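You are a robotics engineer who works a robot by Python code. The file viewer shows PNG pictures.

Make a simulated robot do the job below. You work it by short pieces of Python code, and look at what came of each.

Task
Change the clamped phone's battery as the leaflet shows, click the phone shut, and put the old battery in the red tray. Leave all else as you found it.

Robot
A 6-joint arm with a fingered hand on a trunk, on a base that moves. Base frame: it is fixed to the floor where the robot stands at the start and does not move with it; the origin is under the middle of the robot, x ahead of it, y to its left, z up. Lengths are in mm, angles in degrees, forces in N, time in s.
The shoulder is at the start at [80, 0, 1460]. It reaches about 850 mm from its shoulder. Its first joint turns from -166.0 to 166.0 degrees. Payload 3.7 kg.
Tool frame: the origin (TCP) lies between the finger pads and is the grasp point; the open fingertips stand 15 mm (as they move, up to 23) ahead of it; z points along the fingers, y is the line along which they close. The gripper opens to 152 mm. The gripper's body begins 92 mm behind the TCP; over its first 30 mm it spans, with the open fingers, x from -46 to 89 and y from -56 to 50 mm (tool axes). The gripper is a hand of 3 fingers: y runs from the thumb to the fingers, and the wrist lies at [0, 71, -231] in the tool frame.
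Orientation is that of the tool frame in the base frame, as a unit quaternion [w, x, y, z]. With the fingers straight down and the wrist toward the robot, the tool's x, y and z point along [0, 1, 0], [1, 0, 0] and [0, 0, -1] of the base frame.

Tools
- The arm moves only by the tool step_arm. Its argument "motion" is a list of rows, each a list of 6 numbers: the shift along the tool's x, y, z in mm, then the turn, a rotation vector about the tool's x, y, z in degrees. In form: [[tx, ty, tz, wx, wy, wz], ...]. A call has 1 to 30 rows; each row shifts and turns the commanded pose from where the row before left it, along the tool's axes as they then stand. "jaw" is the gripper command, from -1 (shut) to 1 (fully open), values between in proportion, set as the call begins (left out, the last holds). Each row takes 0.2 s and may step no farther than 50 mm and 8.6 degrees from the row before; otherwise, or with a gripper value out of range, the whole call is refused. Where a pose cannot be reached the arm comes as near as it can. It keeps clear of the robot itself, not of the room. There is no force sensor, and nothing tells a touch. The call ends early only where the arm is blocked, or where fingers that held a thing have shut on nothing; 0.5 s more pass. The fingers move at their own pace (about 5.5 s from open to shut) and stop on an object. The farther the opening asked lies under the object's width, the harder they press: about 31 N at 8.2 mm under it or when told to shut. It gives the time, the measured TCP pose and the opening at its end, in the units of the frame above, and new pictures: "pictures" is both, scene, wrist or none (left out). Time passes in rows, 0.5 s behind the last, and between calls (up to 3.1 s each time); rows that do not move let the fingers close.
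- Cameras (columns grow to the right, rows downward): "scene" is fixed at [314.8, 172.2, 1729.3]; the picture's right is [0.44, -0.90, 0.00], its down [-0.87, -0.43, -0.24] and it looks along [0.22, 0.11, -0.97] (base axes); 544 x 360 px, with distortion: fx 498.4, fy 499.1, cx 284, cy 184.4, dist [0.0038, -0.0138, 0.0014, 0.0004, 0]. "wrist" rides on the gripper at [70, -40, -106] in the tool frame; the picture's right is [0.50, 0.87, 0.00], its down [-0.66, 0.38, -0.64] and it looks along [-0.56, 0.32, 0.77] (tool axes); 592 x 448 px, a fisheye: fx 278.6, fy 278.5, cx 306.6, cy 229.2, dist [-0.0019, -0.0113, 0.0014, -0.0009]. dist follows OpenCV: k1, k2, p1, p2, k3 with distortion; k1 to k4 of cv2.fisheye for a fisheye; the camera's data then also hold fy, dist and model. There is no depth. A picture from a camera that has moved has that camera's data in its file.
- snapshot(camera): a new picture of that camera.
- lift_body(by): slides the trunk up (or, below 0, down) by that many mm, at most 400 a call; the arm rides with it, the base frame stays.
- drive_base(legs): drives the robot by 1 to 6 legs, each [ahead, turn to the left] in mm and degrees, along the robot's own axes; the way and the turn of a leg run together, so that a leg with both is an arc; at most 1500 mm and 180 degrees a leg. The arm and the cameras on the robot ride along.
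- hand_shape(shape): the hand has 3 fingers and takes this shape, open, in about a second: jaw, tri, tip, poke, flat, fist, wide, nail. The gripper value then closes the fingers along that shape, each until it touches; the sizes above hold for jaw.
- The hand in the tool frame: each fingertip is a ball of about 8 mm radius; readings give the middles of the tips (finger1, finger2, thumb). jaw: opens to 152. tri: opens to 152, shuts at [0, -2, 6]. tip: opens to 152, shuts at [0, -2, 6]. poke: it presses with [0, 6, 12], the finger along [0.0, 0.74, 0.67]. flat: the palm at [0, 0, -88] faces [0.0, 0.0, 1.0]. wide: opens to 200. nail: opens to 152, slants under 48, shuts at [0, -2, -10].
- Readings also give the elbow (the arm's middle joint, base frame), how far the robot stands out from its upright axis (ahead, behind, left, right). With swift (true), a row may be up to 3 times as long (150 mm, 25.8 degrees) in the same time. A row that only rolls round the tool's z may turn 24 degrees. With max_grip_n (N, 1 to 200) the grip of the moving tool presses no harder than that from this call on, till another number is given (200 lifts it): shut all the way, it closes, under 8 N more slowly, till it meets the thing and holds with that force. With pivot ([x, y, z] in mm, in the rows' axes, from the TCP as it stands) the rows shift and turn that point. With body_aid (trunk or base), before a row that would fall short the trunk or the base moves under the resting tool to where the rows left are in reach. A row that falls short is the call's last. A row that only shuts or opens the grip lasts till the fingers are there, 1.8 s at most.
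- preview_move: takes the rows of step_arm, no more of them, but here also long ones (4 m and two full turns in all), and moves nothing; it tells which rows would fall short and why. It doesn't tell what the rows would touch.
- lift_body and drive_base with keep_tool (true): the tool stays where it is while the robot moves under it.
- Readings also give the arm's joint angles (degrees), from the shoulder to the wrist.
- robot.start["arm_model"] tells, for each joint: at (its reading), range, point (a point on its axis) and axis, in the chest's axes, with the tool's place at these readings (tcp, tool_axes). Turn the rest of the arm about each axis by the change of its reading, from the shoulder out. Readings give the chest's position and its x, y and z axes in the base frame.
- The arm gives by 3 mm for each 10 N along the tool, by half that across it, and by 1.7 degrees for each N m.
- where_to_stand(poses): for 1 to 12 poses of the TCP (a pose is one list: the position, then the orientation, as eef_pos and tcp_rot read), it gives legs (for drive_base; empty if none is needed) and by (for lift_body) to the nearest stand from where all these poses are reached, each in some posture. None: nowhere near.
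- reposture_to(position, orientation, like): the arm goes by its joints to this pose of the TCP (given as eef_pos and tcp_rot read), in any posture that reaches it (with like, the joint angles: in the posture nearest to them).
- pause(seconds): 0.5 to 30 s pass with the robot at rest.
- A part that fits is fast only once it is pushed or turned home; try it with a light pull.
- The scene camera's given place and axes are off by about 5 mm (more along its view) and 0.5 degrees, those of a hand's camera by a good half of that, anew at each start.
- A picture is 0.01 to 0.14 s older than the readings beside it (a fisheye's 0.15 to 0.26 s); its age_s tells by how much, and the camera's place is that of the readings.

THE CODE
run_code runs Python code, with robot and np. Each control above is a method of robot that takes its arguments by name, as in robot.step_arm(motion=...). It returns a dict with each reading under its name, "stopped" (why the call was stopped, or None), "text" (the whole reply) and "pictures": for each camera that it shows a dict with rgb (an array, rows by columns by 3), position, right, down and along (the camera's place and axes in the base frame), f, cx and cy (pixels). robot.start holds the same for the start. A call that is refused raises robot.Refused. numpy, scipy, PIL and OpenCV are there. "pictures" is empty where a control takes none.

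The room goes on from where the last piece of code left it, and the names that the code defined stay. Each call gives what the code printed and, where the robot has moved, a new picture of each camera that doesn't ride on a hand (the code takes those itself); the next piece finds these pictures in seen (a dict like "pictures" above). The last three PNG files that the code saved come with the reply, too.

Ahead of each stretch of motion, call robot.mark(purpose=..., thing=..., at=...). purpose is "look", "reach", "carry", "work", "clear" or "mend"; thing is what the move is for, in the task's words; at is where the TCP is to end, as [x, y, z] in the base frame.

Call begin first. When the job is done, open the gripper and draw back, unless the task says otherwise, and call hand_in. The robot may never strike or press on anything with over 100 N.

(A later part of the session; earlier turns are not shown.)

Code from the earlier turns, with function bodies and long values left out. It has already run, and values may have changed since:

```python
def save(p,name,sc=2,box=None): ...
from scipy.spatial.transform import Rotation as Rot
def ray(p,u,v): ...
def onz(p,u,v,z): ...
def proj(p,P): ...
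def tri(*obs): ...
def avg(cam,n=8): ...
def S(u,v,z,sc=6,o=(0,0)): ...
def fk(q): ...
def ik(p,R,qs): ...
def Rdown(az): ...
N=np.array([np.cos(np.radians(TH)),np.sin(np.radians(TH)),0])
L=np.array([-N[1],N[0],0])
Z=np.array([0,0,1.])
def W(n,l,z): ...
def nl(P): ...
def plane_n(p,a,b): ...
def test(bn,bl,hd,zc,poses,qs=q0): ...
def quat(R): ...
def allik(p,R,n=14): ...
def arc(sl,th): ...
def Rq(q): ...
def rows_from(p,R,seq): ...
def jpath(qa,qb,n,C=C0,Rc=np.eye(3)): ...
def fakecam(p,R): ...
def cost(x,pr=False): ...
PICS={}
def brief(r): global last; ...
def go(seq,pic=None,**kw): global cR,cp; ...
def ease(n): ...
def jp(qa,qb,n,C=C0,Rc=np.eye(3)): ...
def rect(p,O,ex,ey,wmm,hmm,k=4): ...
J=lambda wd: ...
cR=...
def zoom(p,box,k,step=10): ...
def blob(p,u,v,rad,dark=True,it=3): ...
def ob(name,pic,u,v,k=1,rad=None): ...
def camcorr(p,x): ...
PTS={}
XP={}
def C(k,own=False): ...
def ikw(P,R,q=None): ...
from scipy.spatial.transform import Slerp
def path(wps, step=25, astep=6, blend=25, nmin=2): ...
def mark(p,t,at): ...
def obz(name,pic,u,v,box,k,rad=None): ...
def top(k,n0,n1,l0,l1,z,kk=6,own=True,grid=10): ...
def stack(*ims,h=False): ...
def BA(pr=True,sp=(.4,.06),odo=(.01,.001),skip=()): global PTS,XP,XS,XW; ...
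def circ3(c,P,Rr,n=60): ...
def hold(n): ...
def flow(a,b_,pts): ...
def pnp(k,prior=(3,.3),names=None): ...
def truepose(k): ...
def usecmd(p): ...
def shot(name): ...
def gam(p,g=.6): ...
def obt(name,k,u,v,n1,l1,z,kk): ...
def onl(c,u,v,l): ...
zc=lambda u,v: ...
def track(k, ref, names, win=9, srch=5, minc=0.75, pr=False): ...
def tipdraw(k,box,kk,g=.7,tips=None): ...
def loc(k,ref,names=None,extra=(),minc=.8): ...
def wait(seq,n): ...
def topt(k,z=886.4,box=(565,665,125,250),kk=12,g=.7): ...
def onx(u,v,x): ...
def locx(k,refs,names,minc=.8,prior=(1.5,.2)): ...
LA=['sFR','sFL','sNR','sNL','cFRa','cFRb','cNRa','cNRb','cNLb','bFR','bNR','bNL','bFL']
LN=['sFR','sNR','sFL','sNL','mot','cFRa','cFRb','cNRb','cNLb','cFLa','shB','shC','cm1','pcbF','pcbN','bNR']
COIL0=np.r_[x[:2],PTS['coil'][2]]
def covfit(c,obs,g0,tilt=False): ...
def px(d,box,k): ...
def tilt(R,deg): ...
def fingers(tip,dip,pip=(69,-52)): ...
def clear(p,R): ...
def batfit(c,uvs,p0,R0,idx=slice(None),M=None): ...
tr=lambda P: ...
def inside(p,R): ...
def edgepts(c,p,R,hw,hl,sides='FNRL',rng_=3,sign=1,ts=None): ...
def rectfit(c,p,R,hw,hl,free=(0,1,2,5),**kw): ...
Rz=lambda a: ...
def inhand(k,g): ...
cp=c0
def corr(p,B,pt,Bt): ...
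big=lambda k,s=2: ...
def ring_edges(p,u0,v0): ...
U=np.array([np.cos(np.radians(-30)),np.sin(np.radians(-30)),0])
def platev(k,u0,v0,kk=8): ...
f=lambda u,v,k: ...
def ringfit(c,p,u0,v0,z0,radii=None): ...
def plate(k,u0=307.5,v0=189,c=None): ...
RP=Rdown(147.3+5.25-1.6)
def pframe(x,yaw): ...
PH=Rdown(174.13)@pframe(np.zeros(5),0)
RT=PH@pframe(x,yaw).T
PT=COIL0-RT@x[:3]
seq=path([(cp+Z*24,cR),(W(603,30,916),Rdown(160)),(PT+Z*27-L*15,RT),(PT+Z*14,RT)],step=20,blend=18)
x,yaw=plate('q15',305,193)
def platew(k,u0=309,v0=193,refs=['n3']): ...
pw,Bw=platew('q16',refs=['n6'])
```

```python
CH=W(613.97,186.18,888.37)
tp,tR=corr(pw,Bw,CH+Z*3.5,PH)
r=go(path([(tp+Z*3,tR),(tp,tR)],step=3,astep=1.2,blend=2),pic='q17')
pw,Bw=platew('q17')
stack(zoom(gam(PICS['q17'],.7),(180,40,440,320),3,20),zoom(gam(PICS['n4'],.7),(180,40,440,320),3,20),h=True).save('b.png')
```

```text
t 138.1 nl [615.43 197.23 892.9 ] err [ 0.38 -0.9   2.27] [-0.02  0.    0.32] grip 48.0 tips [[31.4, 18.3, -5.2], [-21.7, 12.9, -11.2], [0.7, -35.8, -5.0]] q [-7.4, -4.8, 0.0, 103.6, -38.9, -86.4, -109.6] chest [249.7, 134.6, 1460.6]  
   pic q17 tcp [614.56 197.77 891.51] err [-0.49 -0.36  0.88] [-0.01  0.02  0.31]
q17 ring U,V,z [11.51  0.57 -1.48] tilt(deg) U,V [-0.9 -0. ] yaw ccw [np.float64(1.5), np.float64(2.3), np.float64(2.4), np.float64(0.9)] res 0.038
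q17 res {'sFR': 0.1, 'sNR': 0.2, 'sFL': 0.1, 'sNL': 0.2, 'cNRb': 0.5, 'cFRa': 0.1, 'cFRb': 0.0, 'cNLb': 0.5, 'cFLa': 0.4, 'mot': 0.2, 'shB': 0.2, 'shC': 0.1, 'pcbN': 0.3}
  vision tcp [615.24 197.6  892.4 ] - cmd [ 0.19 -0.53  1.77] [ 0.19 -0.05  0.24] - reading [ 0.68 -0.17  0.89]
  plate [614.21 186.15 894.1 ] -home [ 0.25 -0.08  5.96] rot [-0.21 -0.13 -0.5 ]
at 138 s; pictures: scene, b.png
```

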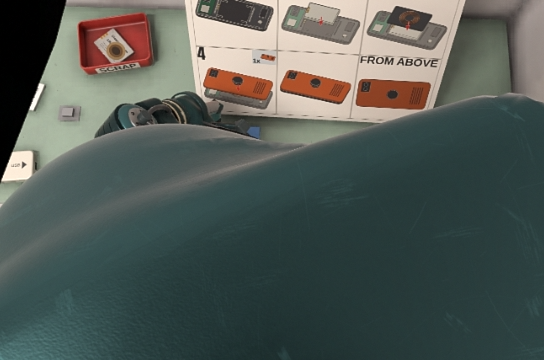

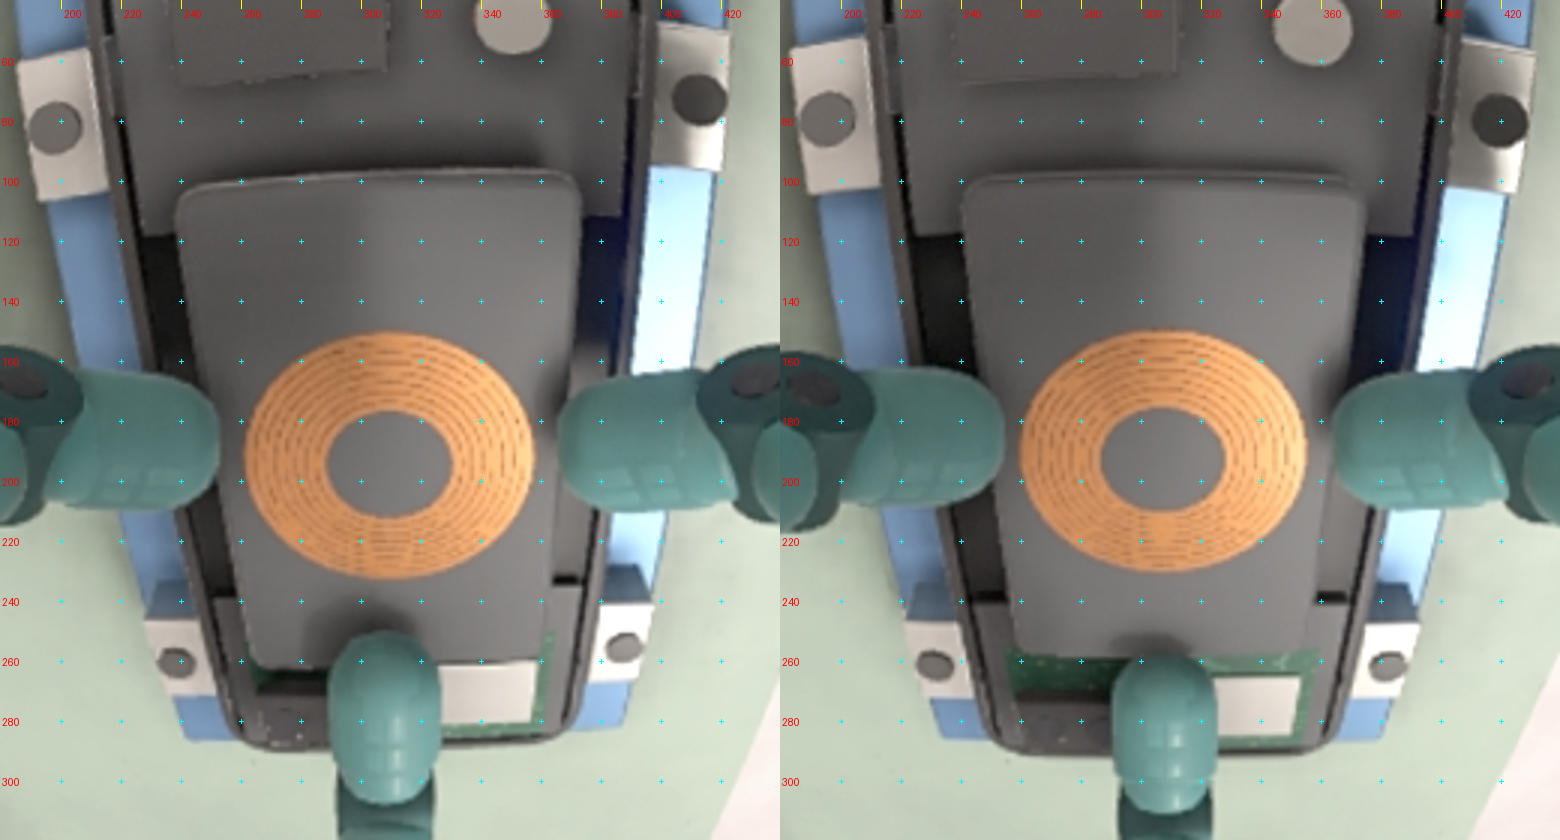

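```python
tp=cp-Z*5.7-N*.2
r=go(path([(tp,cR)],step=1.5),pic='q18')
pw,Bw=platew('q18')
stack(zoom(gam(PICS['q18'],.7),(180,40,440,320),3,20),zoom(gam(PICS['n4'],.7),(180,40,440,320),3,20),h=True).save('b.png')
```

```text
t 139.1 nl [615.39 197.14 888.3 ] err [ 0.54 -0.99  3.37] [-0.1  -0.14  0.24] grip 47.7 tips [[31.4, 18.3, -5.2], [-21.7, 12.9, -11.2], [0.7, -35.8, -5.0]] q [-7.4, -4.7, 0.0, 102.6, -39.0, -85.7, -109.0] chest [248.6, 135.6, 1459.9]  
   pic q18 tcp [615.13 198.71 887.52] err [0.28 0.58 2.6 ] [-0.07  0.02  0.31]
q18 ring U,V,z [11.55  0.58 -1.71] tilt(deg) U,V [-1.7  0.3] yaw ccw [np.float64(1.7), np.float64(2.4), np.float64(2.7), np.float64(3.1)] res 0.05
q18 res {'sFR': 0.1, 'sNR': 0.2, 'sFL': 0.1, 'sNL': 0.1, 'cNRb': 0.4, 'cFRa': 0.1, 'cFRb': 0.1, 'cNLb': 0.1, 'cFLa': 0.1, 'mot': 0.3, 'shB': 0.1, 'shC': 0.1, 'pcbN': 0.1}
  vision tcp [615.33 197.31 887.02] - cmd [ 0.48 -0.83  2.09] [ 0.16 -0.18  0.28] - reading [ 0.2  -1.41 -0.5 ]
  plate [614.3  185.82 888.95] -home [ 0.35 -0.41  0.81] rot [ 0.54 -0.    0.18]
at 139 s; pictures: scene, b.png
```

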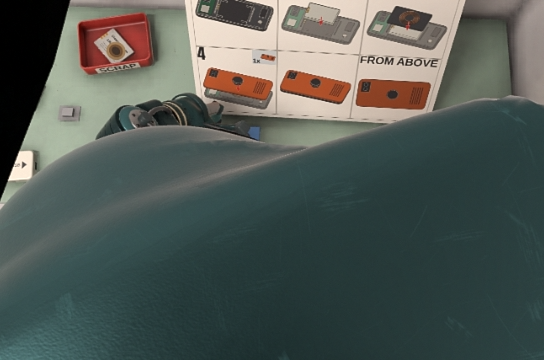

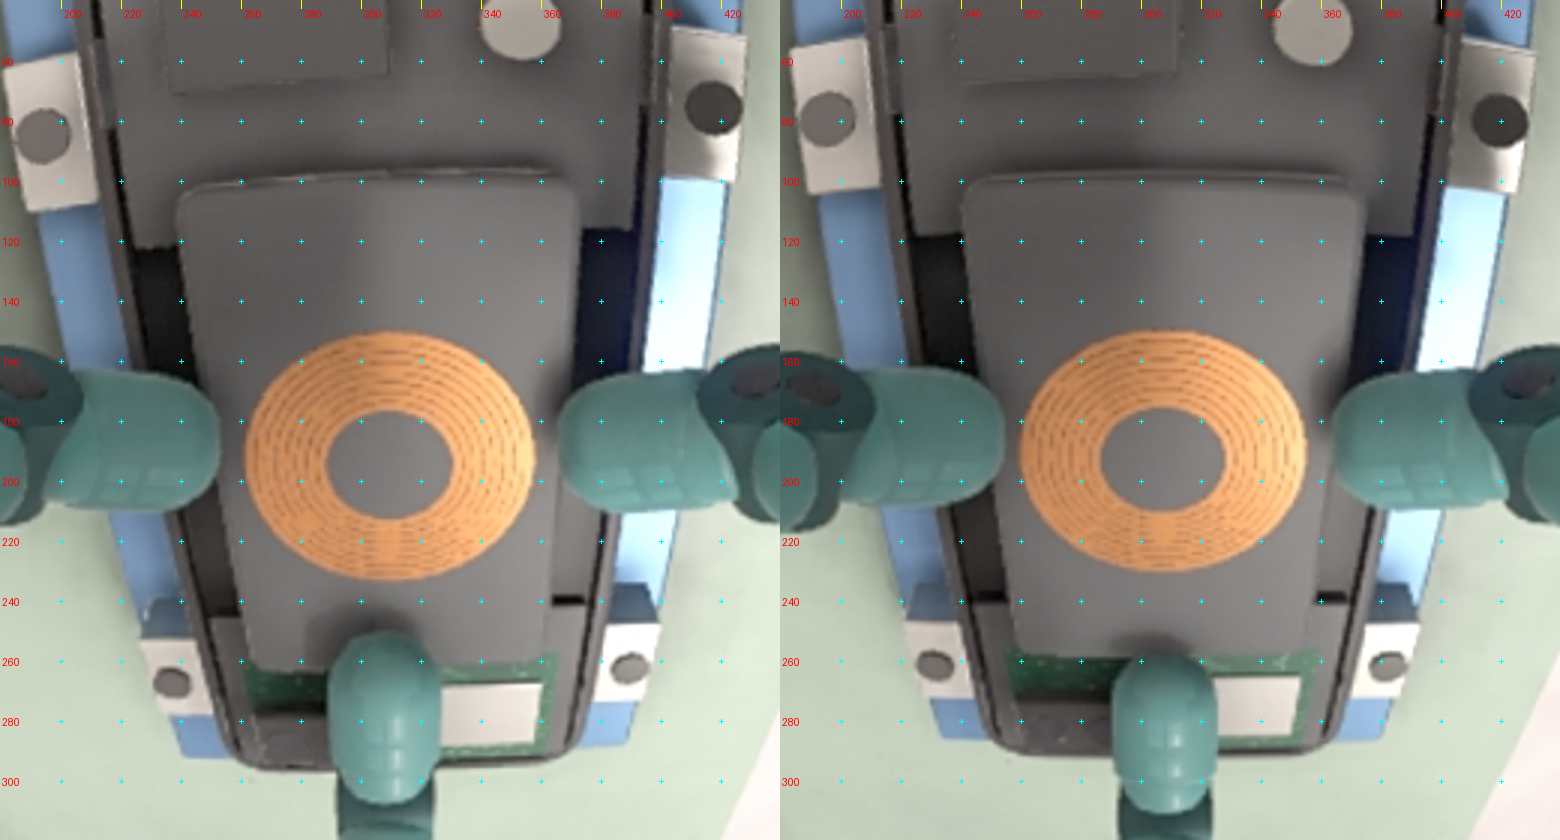

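```python
mid=cp-N*.35+L*.45; tp=mid-Z*3
mark('work','coil plate',tp)
r=go(path([(mid,cR),(tp,cR)],step=1,blend=.2),pic='q19')
pw,Bw=platew('q19')
stack(zoom(gam(PICS['q19'],.7),(180,40,440,320),3,20),zoom(gam(PICS['n5'],.7),(180,40,440,320),3,20),h=True).save('b.png')
stack(top('q19',570,660,130,260,888.3,6),top('n5',570,660,130,260,888.3,6)).save('a.png')
```

```text
t 140.2 nl [616.51 197.19 886.7 ] err [ 2.01 -1.39  4.77] [-0.21 -0.18  0.24] grip 47.4 tips [[32.0, 19.2, -7.4], [-21.7, 12.9, -11.2], [0.0, -36.4, -6.6]] q [-7.6, -4.6, 0.0, 102.0, -39.4, -85.6, -108.6] chest [248.2, 133.3, 1460.2]  
   pic q19 tcp [615.65 196.93 885.56] err [ 1.15 -1.65  3.63] [-0.27 -0.21  0.2 ]
q19 ring U,V,z [11.57  0.76 -2.27] tilt(deg) U,V [-1.1  0.3] yaw ccw [np.float64(1.7), np.float64(2.4), np.float64(2.3), np.float64(2.2)] res 0.039
q19 res {'sFR': 0.1, 'sNR': 0.2, 'sFL': 0.1, 'sNL': 0.0, 'cFRa': 0.1, 'cFRb': 0.1, 'cNLb': 0.2, 'cFLa': 0.2, 'mot': 0.4, 'cm1': 0.7, 'shB': 0.2, 'shC': 0.1, 'pcbF': 0.3, 'pcbN': 0.2}
  vision tcp [615.22 197.5  886.02] - cmd [ 0.72 -1.08  4.09] [-0.02 -0.32  0.21] - reading [-0.43  0.57  0.46]
  plate [613.98 186.02 888.54] -home [ 0.03 -0.21  0.4 ] rot [-0.23 -0.13 -0.18]
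at 140 s; pictures: scene, b.png, a.png
```

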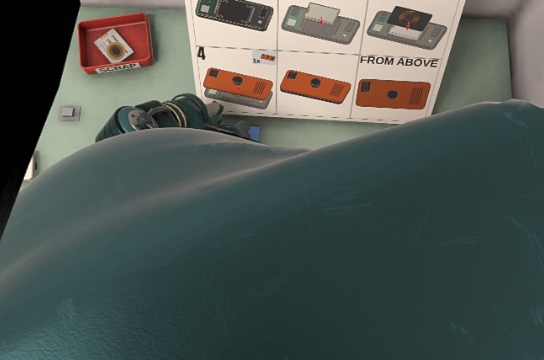

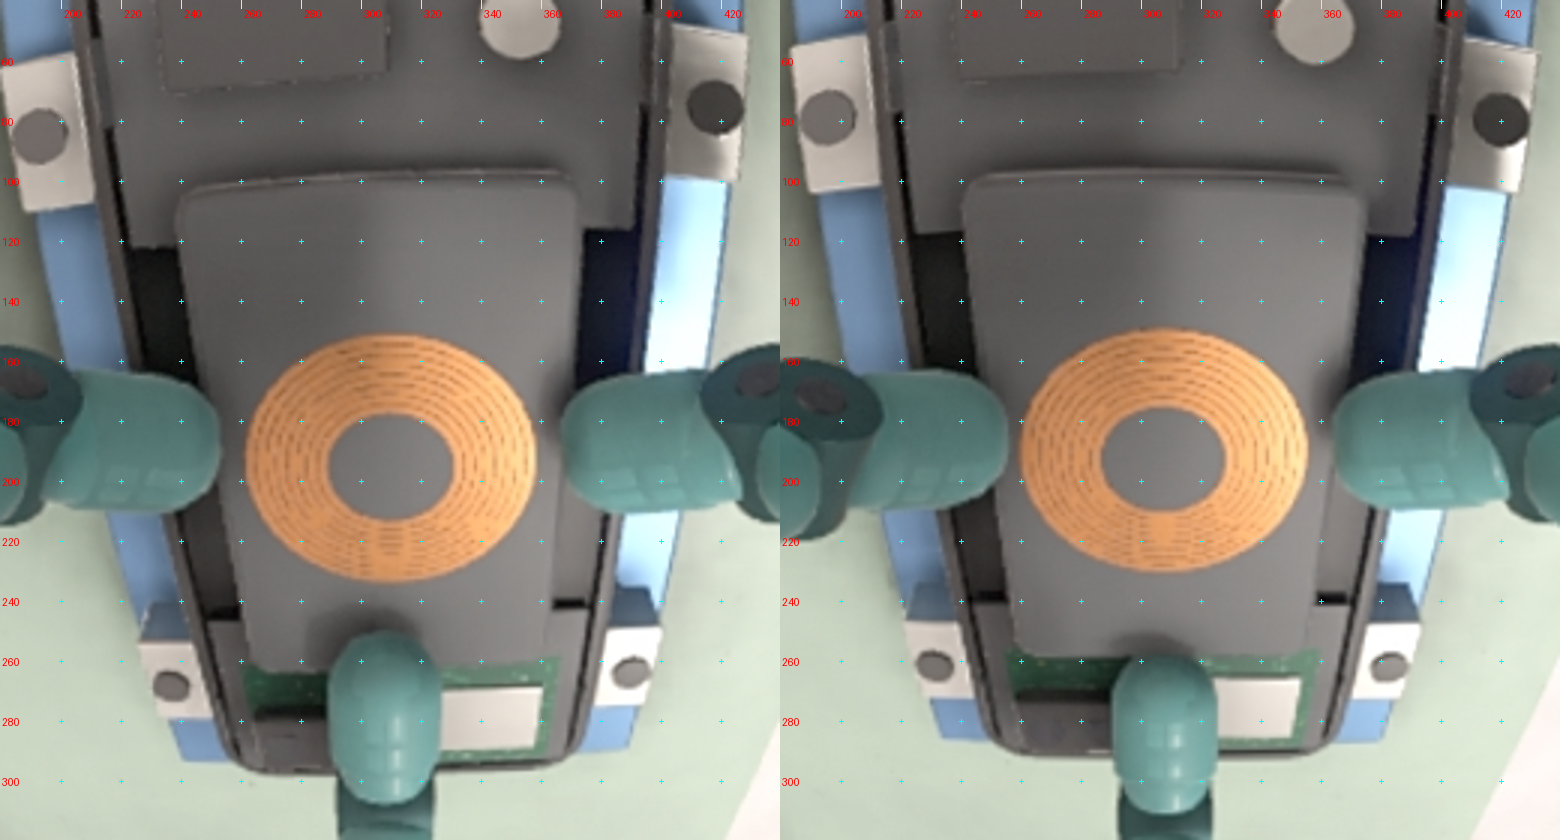

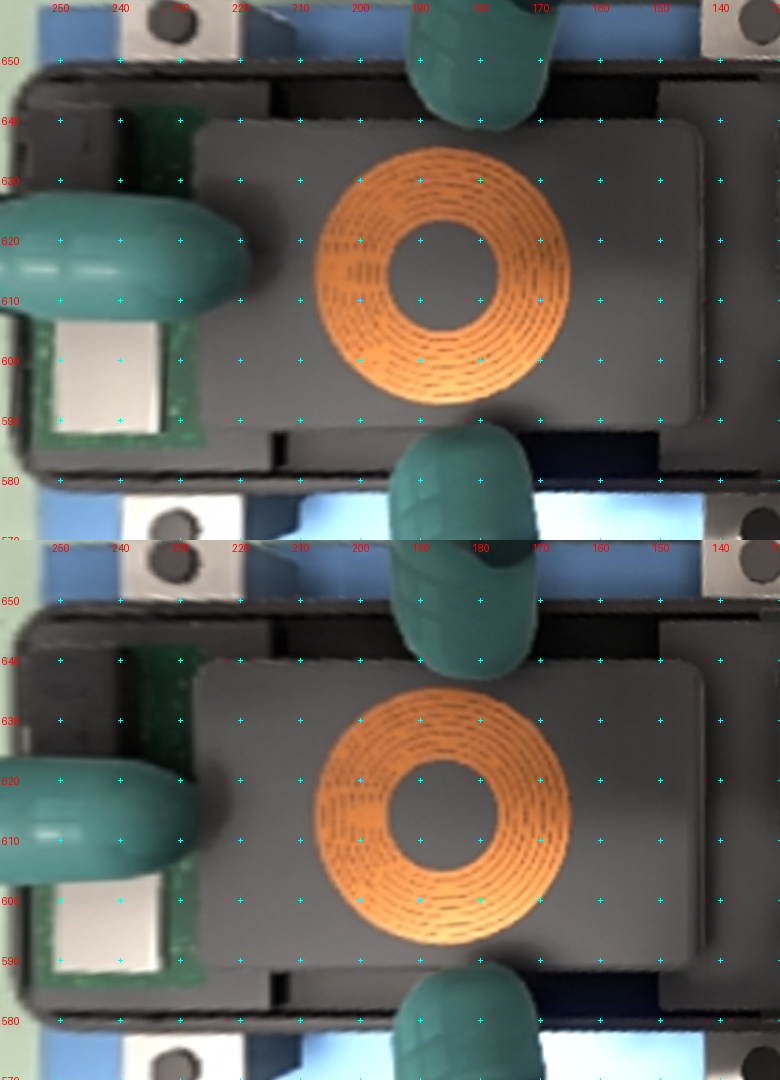

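```python
p0=cp.copy(); R0=cR.copy(); top_=p0+Z*30
mark('clear','coil plate',top_)
sl=Slerp([0,1],Rot.from_matrix(np.array([R0,Rdown(172)])))
seq=[(p0+Z*h,sl(max(0,(h-12)/18)).as_matrix()) for h in (1.5,3,4.7,7.5,11,15.5,21,26,29,30)]
r=go(seq,pic='q20',jaw=J(62))
pw,Bw=platew('q20',309,168,refs=['n1'])
big('q20').save('b.png')
stack(top('q20',570,660,100,270,888.3,6),top('n1',570,660,100,270,888.3,6)).save('a.png')
```

```text
t 142.4 nl [614.84 198.37 915.5 ] err [ 0.34 -0.21  3.57] [-0.25  0.04  0.3 ] grip 61.9 tips [[34.3, 21.1, 0.1], [-32.8, 19.9, -0.7], [0.0, -38.8, -0.8]] q [-6.8, -4.9, 0.0, 108.6, -37.7, -89.2, -113.0] chest [249.2, 134.0, 1461.1]  
   pic q20 tcp [615.1  198.99 913.43] err [0.6  0.41 1.5 ] [-0.26  0.01  0.39]
q20 ring U,V,z [11.59  0.7  22.66] tilt(deg) U,V [-0.  -0.2] yaw ccw [np.float64(1.1), np.float64(1.9), np.float64(1.8), np.float64(3.1)] res 0.046
q20 res {'sFR': 0.1, 'sNR': 0.0, 'sFL': 0.1, 'sNL': 0.1, 'cNRb': 0.2, 'cFRa': 0.2, 'cFRb': 0.4, 'cNLb': 0.1, 'cFLa': 0.5, 'mot': 0.2, 'cm1': 0.2, 'shB': 0.3, 'shC': 0.1, 'pcbF': 0.4, 'pcbN': 0.1}
  vision tcp [614.98 197.74 910.84] - cmd [ 0.48 -0.84 -1.09] [-0.02 -0.05  0.23] - reading [-0.12 -1.25 -2.59]
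  plate [613.94 186.17 888.17] -home [-0.02 -0.06  0.03] rot [-0.02 -0.27 -0.05]
at 142 s; pictures: scene, b.png, a.png
```

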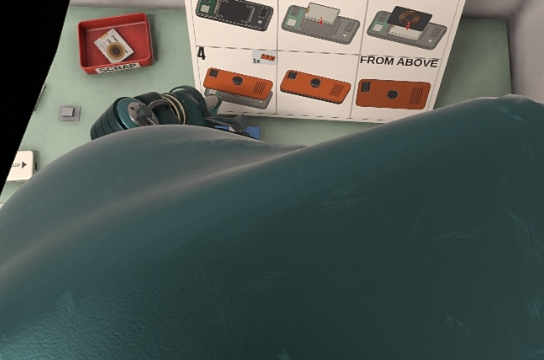

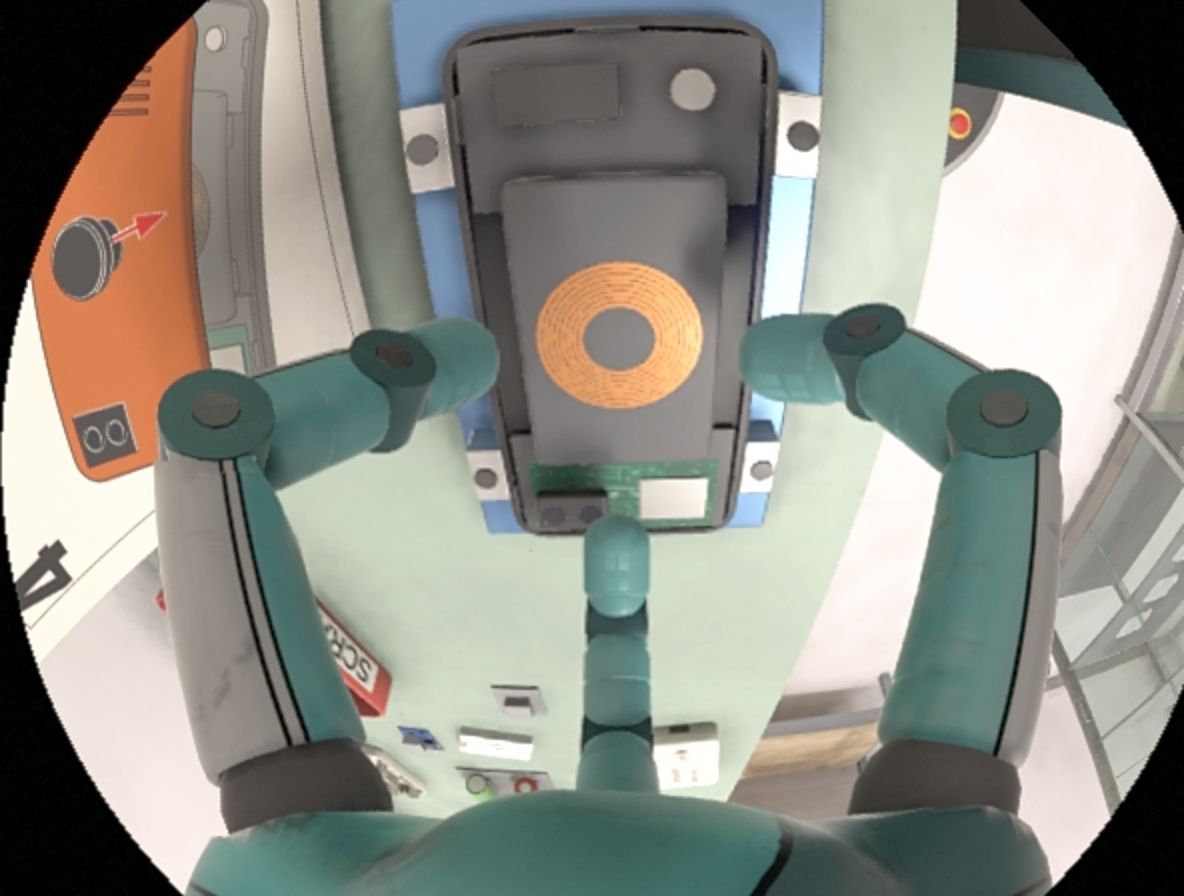

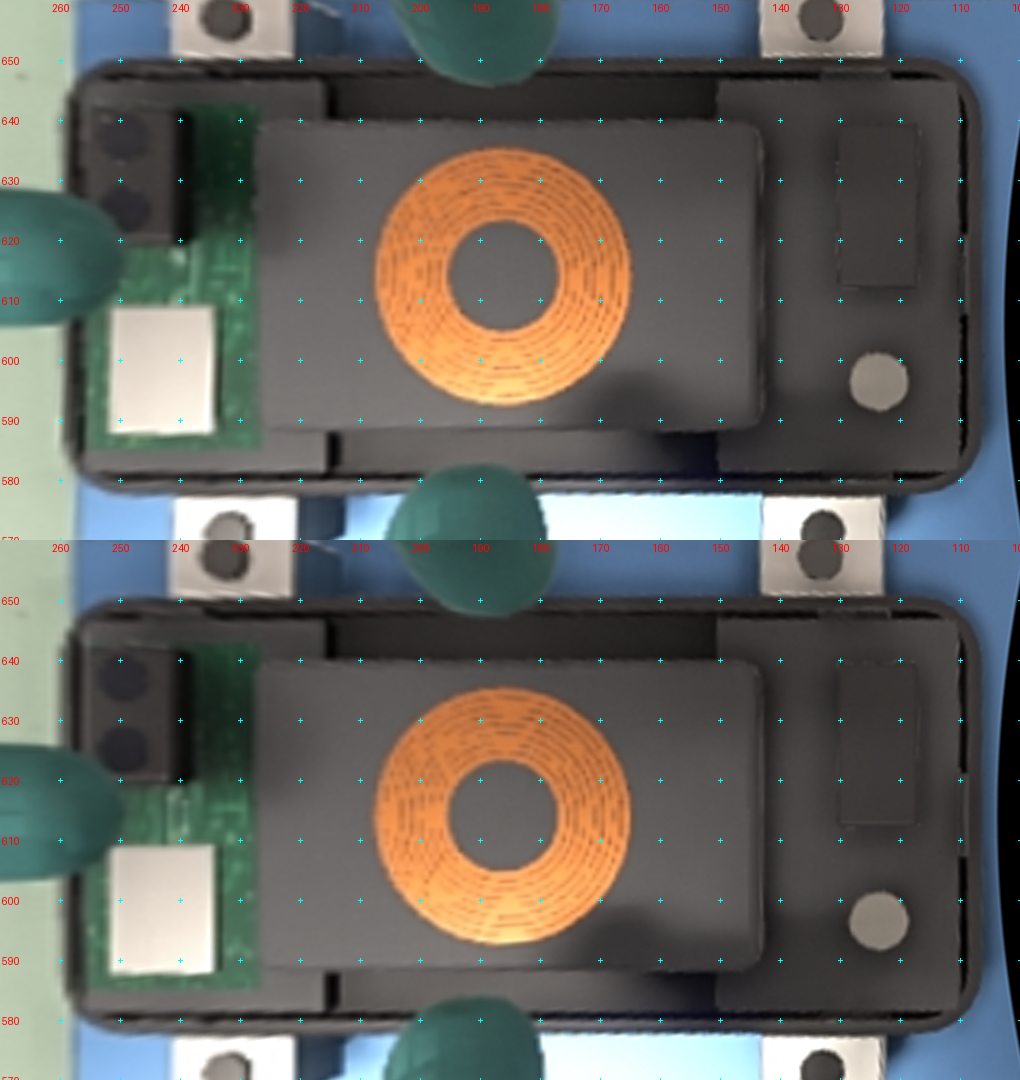

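```python
KN=W(590.8,-137.6,883.5); KT=np.array([0.74,-1.06,-1.13])
RG=Rdown(149.4); KG2=KN-RG@KT; print(nl(KG2))
mark('reach','cover',KG2)
r=go(path([(W(612,188,924),Rdown(171))],step=8))
r=robot.hand_shape(shape='jaw'); brief(r)
seq=path([(W(602,30,926),Rdown(158)),(KG2+Z*38+L*10,RG),(KG2+Z*22,RG)],step=17,blend=16)
print(len(seq),robot.preview_move(motion=rows_from(cp,cR,seq))['text'][:22])
r=go(seq,pic='v1',jaw=J(42),max_grip_n=200)
big('v1').save('a.png')
```

```text
[ 590.79 -136.31  882.37]
t 143.3 nl [613.36 186.44 924.7 ] err [ 1.36 -1.56  0.7 ] [-0.14  0.08  0.08] grip 61.9 tips [[34.3, 21.1, 0.1], [-32.8, 19.9, -0.7], [0.0, -38.8, -0.8]] q [-5.2, -5.9, 0.0, 112.1, -37.6, -90.9, -114.7] chest [249.4, 133.9, 1461.1]  
t 144.2 nl [613.52 186.81 924.5 ] err [ 1.52 -1.19  0.5 ] [-0.14  0.08  0.08] grip 143.2 tips [[71.8, 42.1, 6.7], [-71.9, 42.3, 6.1], [-0.2, -83.0, 7.5]] q [-5.3, -5.9, 0.0, 112.0, -37.6, -91.0, -114.7] chest [249.3, 134.1, 1461.1]  
20 every row is in reach

t 148.7 nl [ 593.23 -136.6   905.4 ] err [ 2.44 -0.29  1.03] [0.19 0.36 0.09] grip 41.2 tips [[24.8, 15.5, 6.5], [-25.1, 14.1, 6.1], [0.3, -30.2, 6.6]] q [68.5, -8.3, 0.0, 110.3, -13.5, -64.5, -159.4] chest [249.4, 134.0, 1461.1]  
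   pic v1 tcp [ 592.01 -134.74  905.43] err [1.22 1.57 1.06] [0.06 0.25 0.04]
at 149 s; pictures: scene, a.png
```

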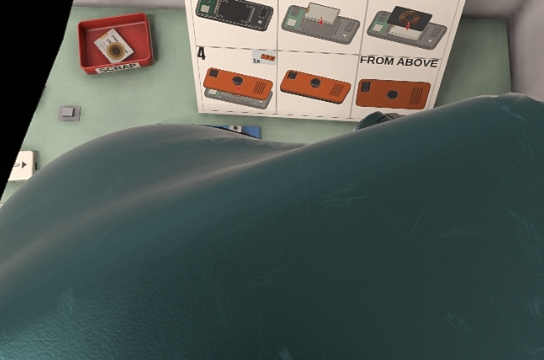

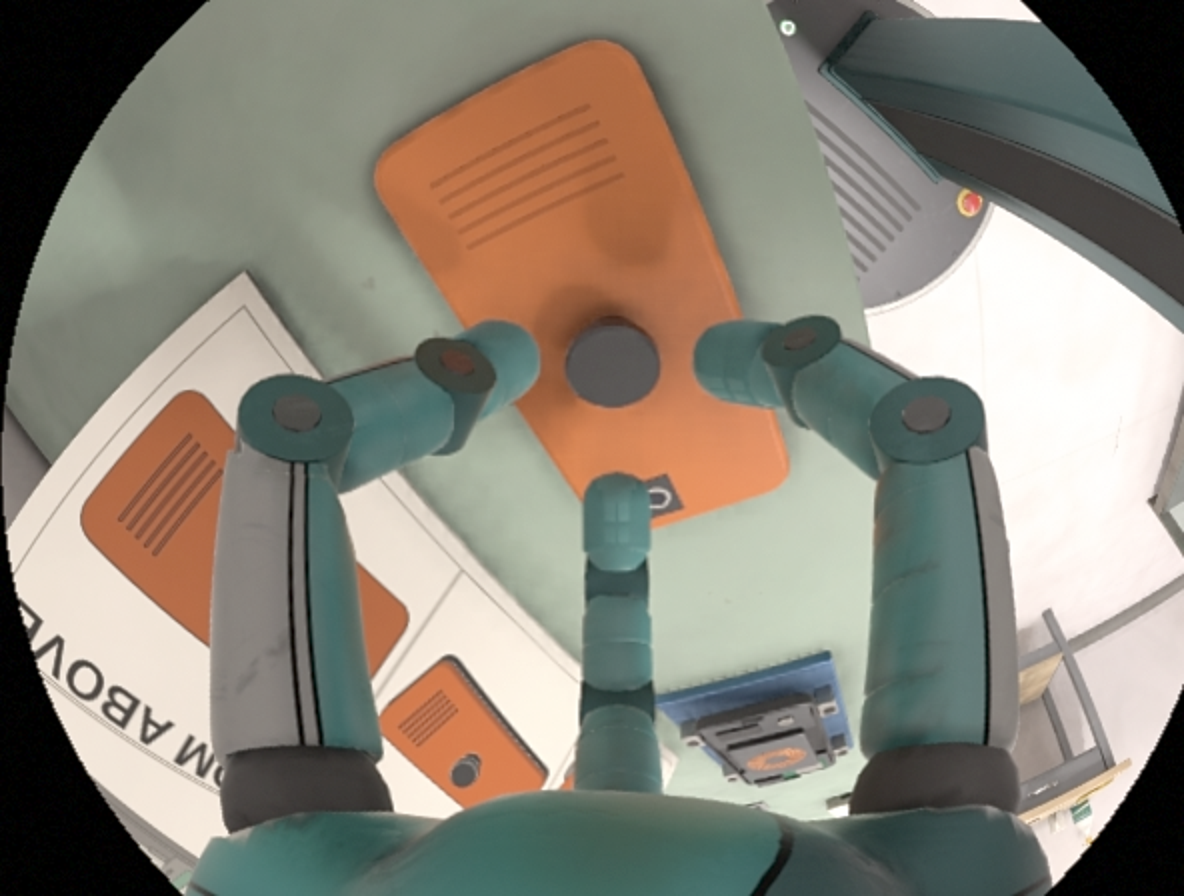

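```python
zoom(gam(PICS['v1'],.7),(170,10,410,290),5,20).save('a.png')
stack(big('p3'),big('p4')).save('b.png')
stack(big('p5'),big('p2')).save('c.png')
print(LA,LN); print({k:nl(v) for k,v in PTS.items()})
```

```text
['sFR', 'sFL', 'sNR', 'sNL', 'cFRa', 'cFRb', 'cNRa', 'cNRb', 'cNLb', 'bFR', 'bNR', 'bNL', 'bFL'] ['sFR', 'sNR', 'sFL', 'sNL', 'mot', 'cFRa', 'cFRb', 'cNRb', 'cNLb', 'cFLa', 'shB', 'shC', 'cm1', 'pcbF', 'pcbN', 'bNR']
{'sFR': array([659.42, 133.74, 881.57]), 'sNR': array([568.86, 133.53, 881.55]), 'sFL': array([659.15, 238.23, 881.52]), 'sNL': array([568.6 , 237.97, 881.53]), 'lens1': array([637.43, 249.9 , 891.09]), 'lens2': array([624.88, 249.87, 891.08]), 'knob': array([613.53, 185.49, 906.33]), 'lBR': array([ 684.6 , -215.17,  865.3 ]), 'm1': array([ 641.92, -160.77,  860.69]), 'm2': array([ 651.02, -186.9 ,  860.65]), 'lBL': array([692.54, 205.51, 865.29]), 'x1': array([758.8 ,  61.64, 986.27]), 'x0': array([692.85,  62.24, 872.81]), 'g1N': array([590.8 , 121.54, 890.93]), 'g1F': array([637.27, 121.59, 890.94]), 'g5N': array([590.67, 141.86, 890.93]), 'g5F': array([637.14, 141.92, 890.92]), 'cNRa': array([563.69, 123.03, 879.66]), 'cNRb': array([563.85, 144.23, 879.91]), 'cFRa': array([664.32, 122.95, 879.84]), 'cFRb': array([664.07, 144.8 , 879.85]), 'cNLb': array([563.42, 249.17, 879.91]), 'cFLa': array([663.53, 227.53, 879.88]), 'camA': array([617.31, 240.02, 891.22]), 'camB': array([617.24, 258.61, 891.21]), 'bFR': array([622.7 , 346.06, 866.89]), 'bNR': array([578.3 , 357.28, 866.84]), 'bNL': array([593.68, 423.37, 866.9 ]), 'bFL': array([638.2 , 411.24, 866.86]), 'coil': array([613.99, 186.11, 888.14]), 'mot': array([595.96, 123.54, 884.99]), 'coNR': array([588.66, 144.56, 886.89]), 'coFR': array([638.82, 144.41, 888.22]), 'deckNL': array([579.98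, 220.53, 882.11]), 'cm1': array([636.91, 249.5 , 888.04]), 'cm2': array([624.9 , 249.6 , 888.03]), 'shA': array([608.7 , 238.03, 883.99]), 'shB': array([586.74, 238.24, 884.05]), 'shC': array([586.51, 256.34, 884.15]), 'shD': array([608.79, 255.51, 884.14]), 'recFR': array([648.38, 151.7 , 882.15]), 'deckFL': array([647.84, 220.89, 882.08]), 'pcbF': array([643.89, 231.88, 882.64]), 'pcbN': array([583.9 , 232.06, 882.63])}
at 149 s; pictures: a.png, b.png, c.png
```

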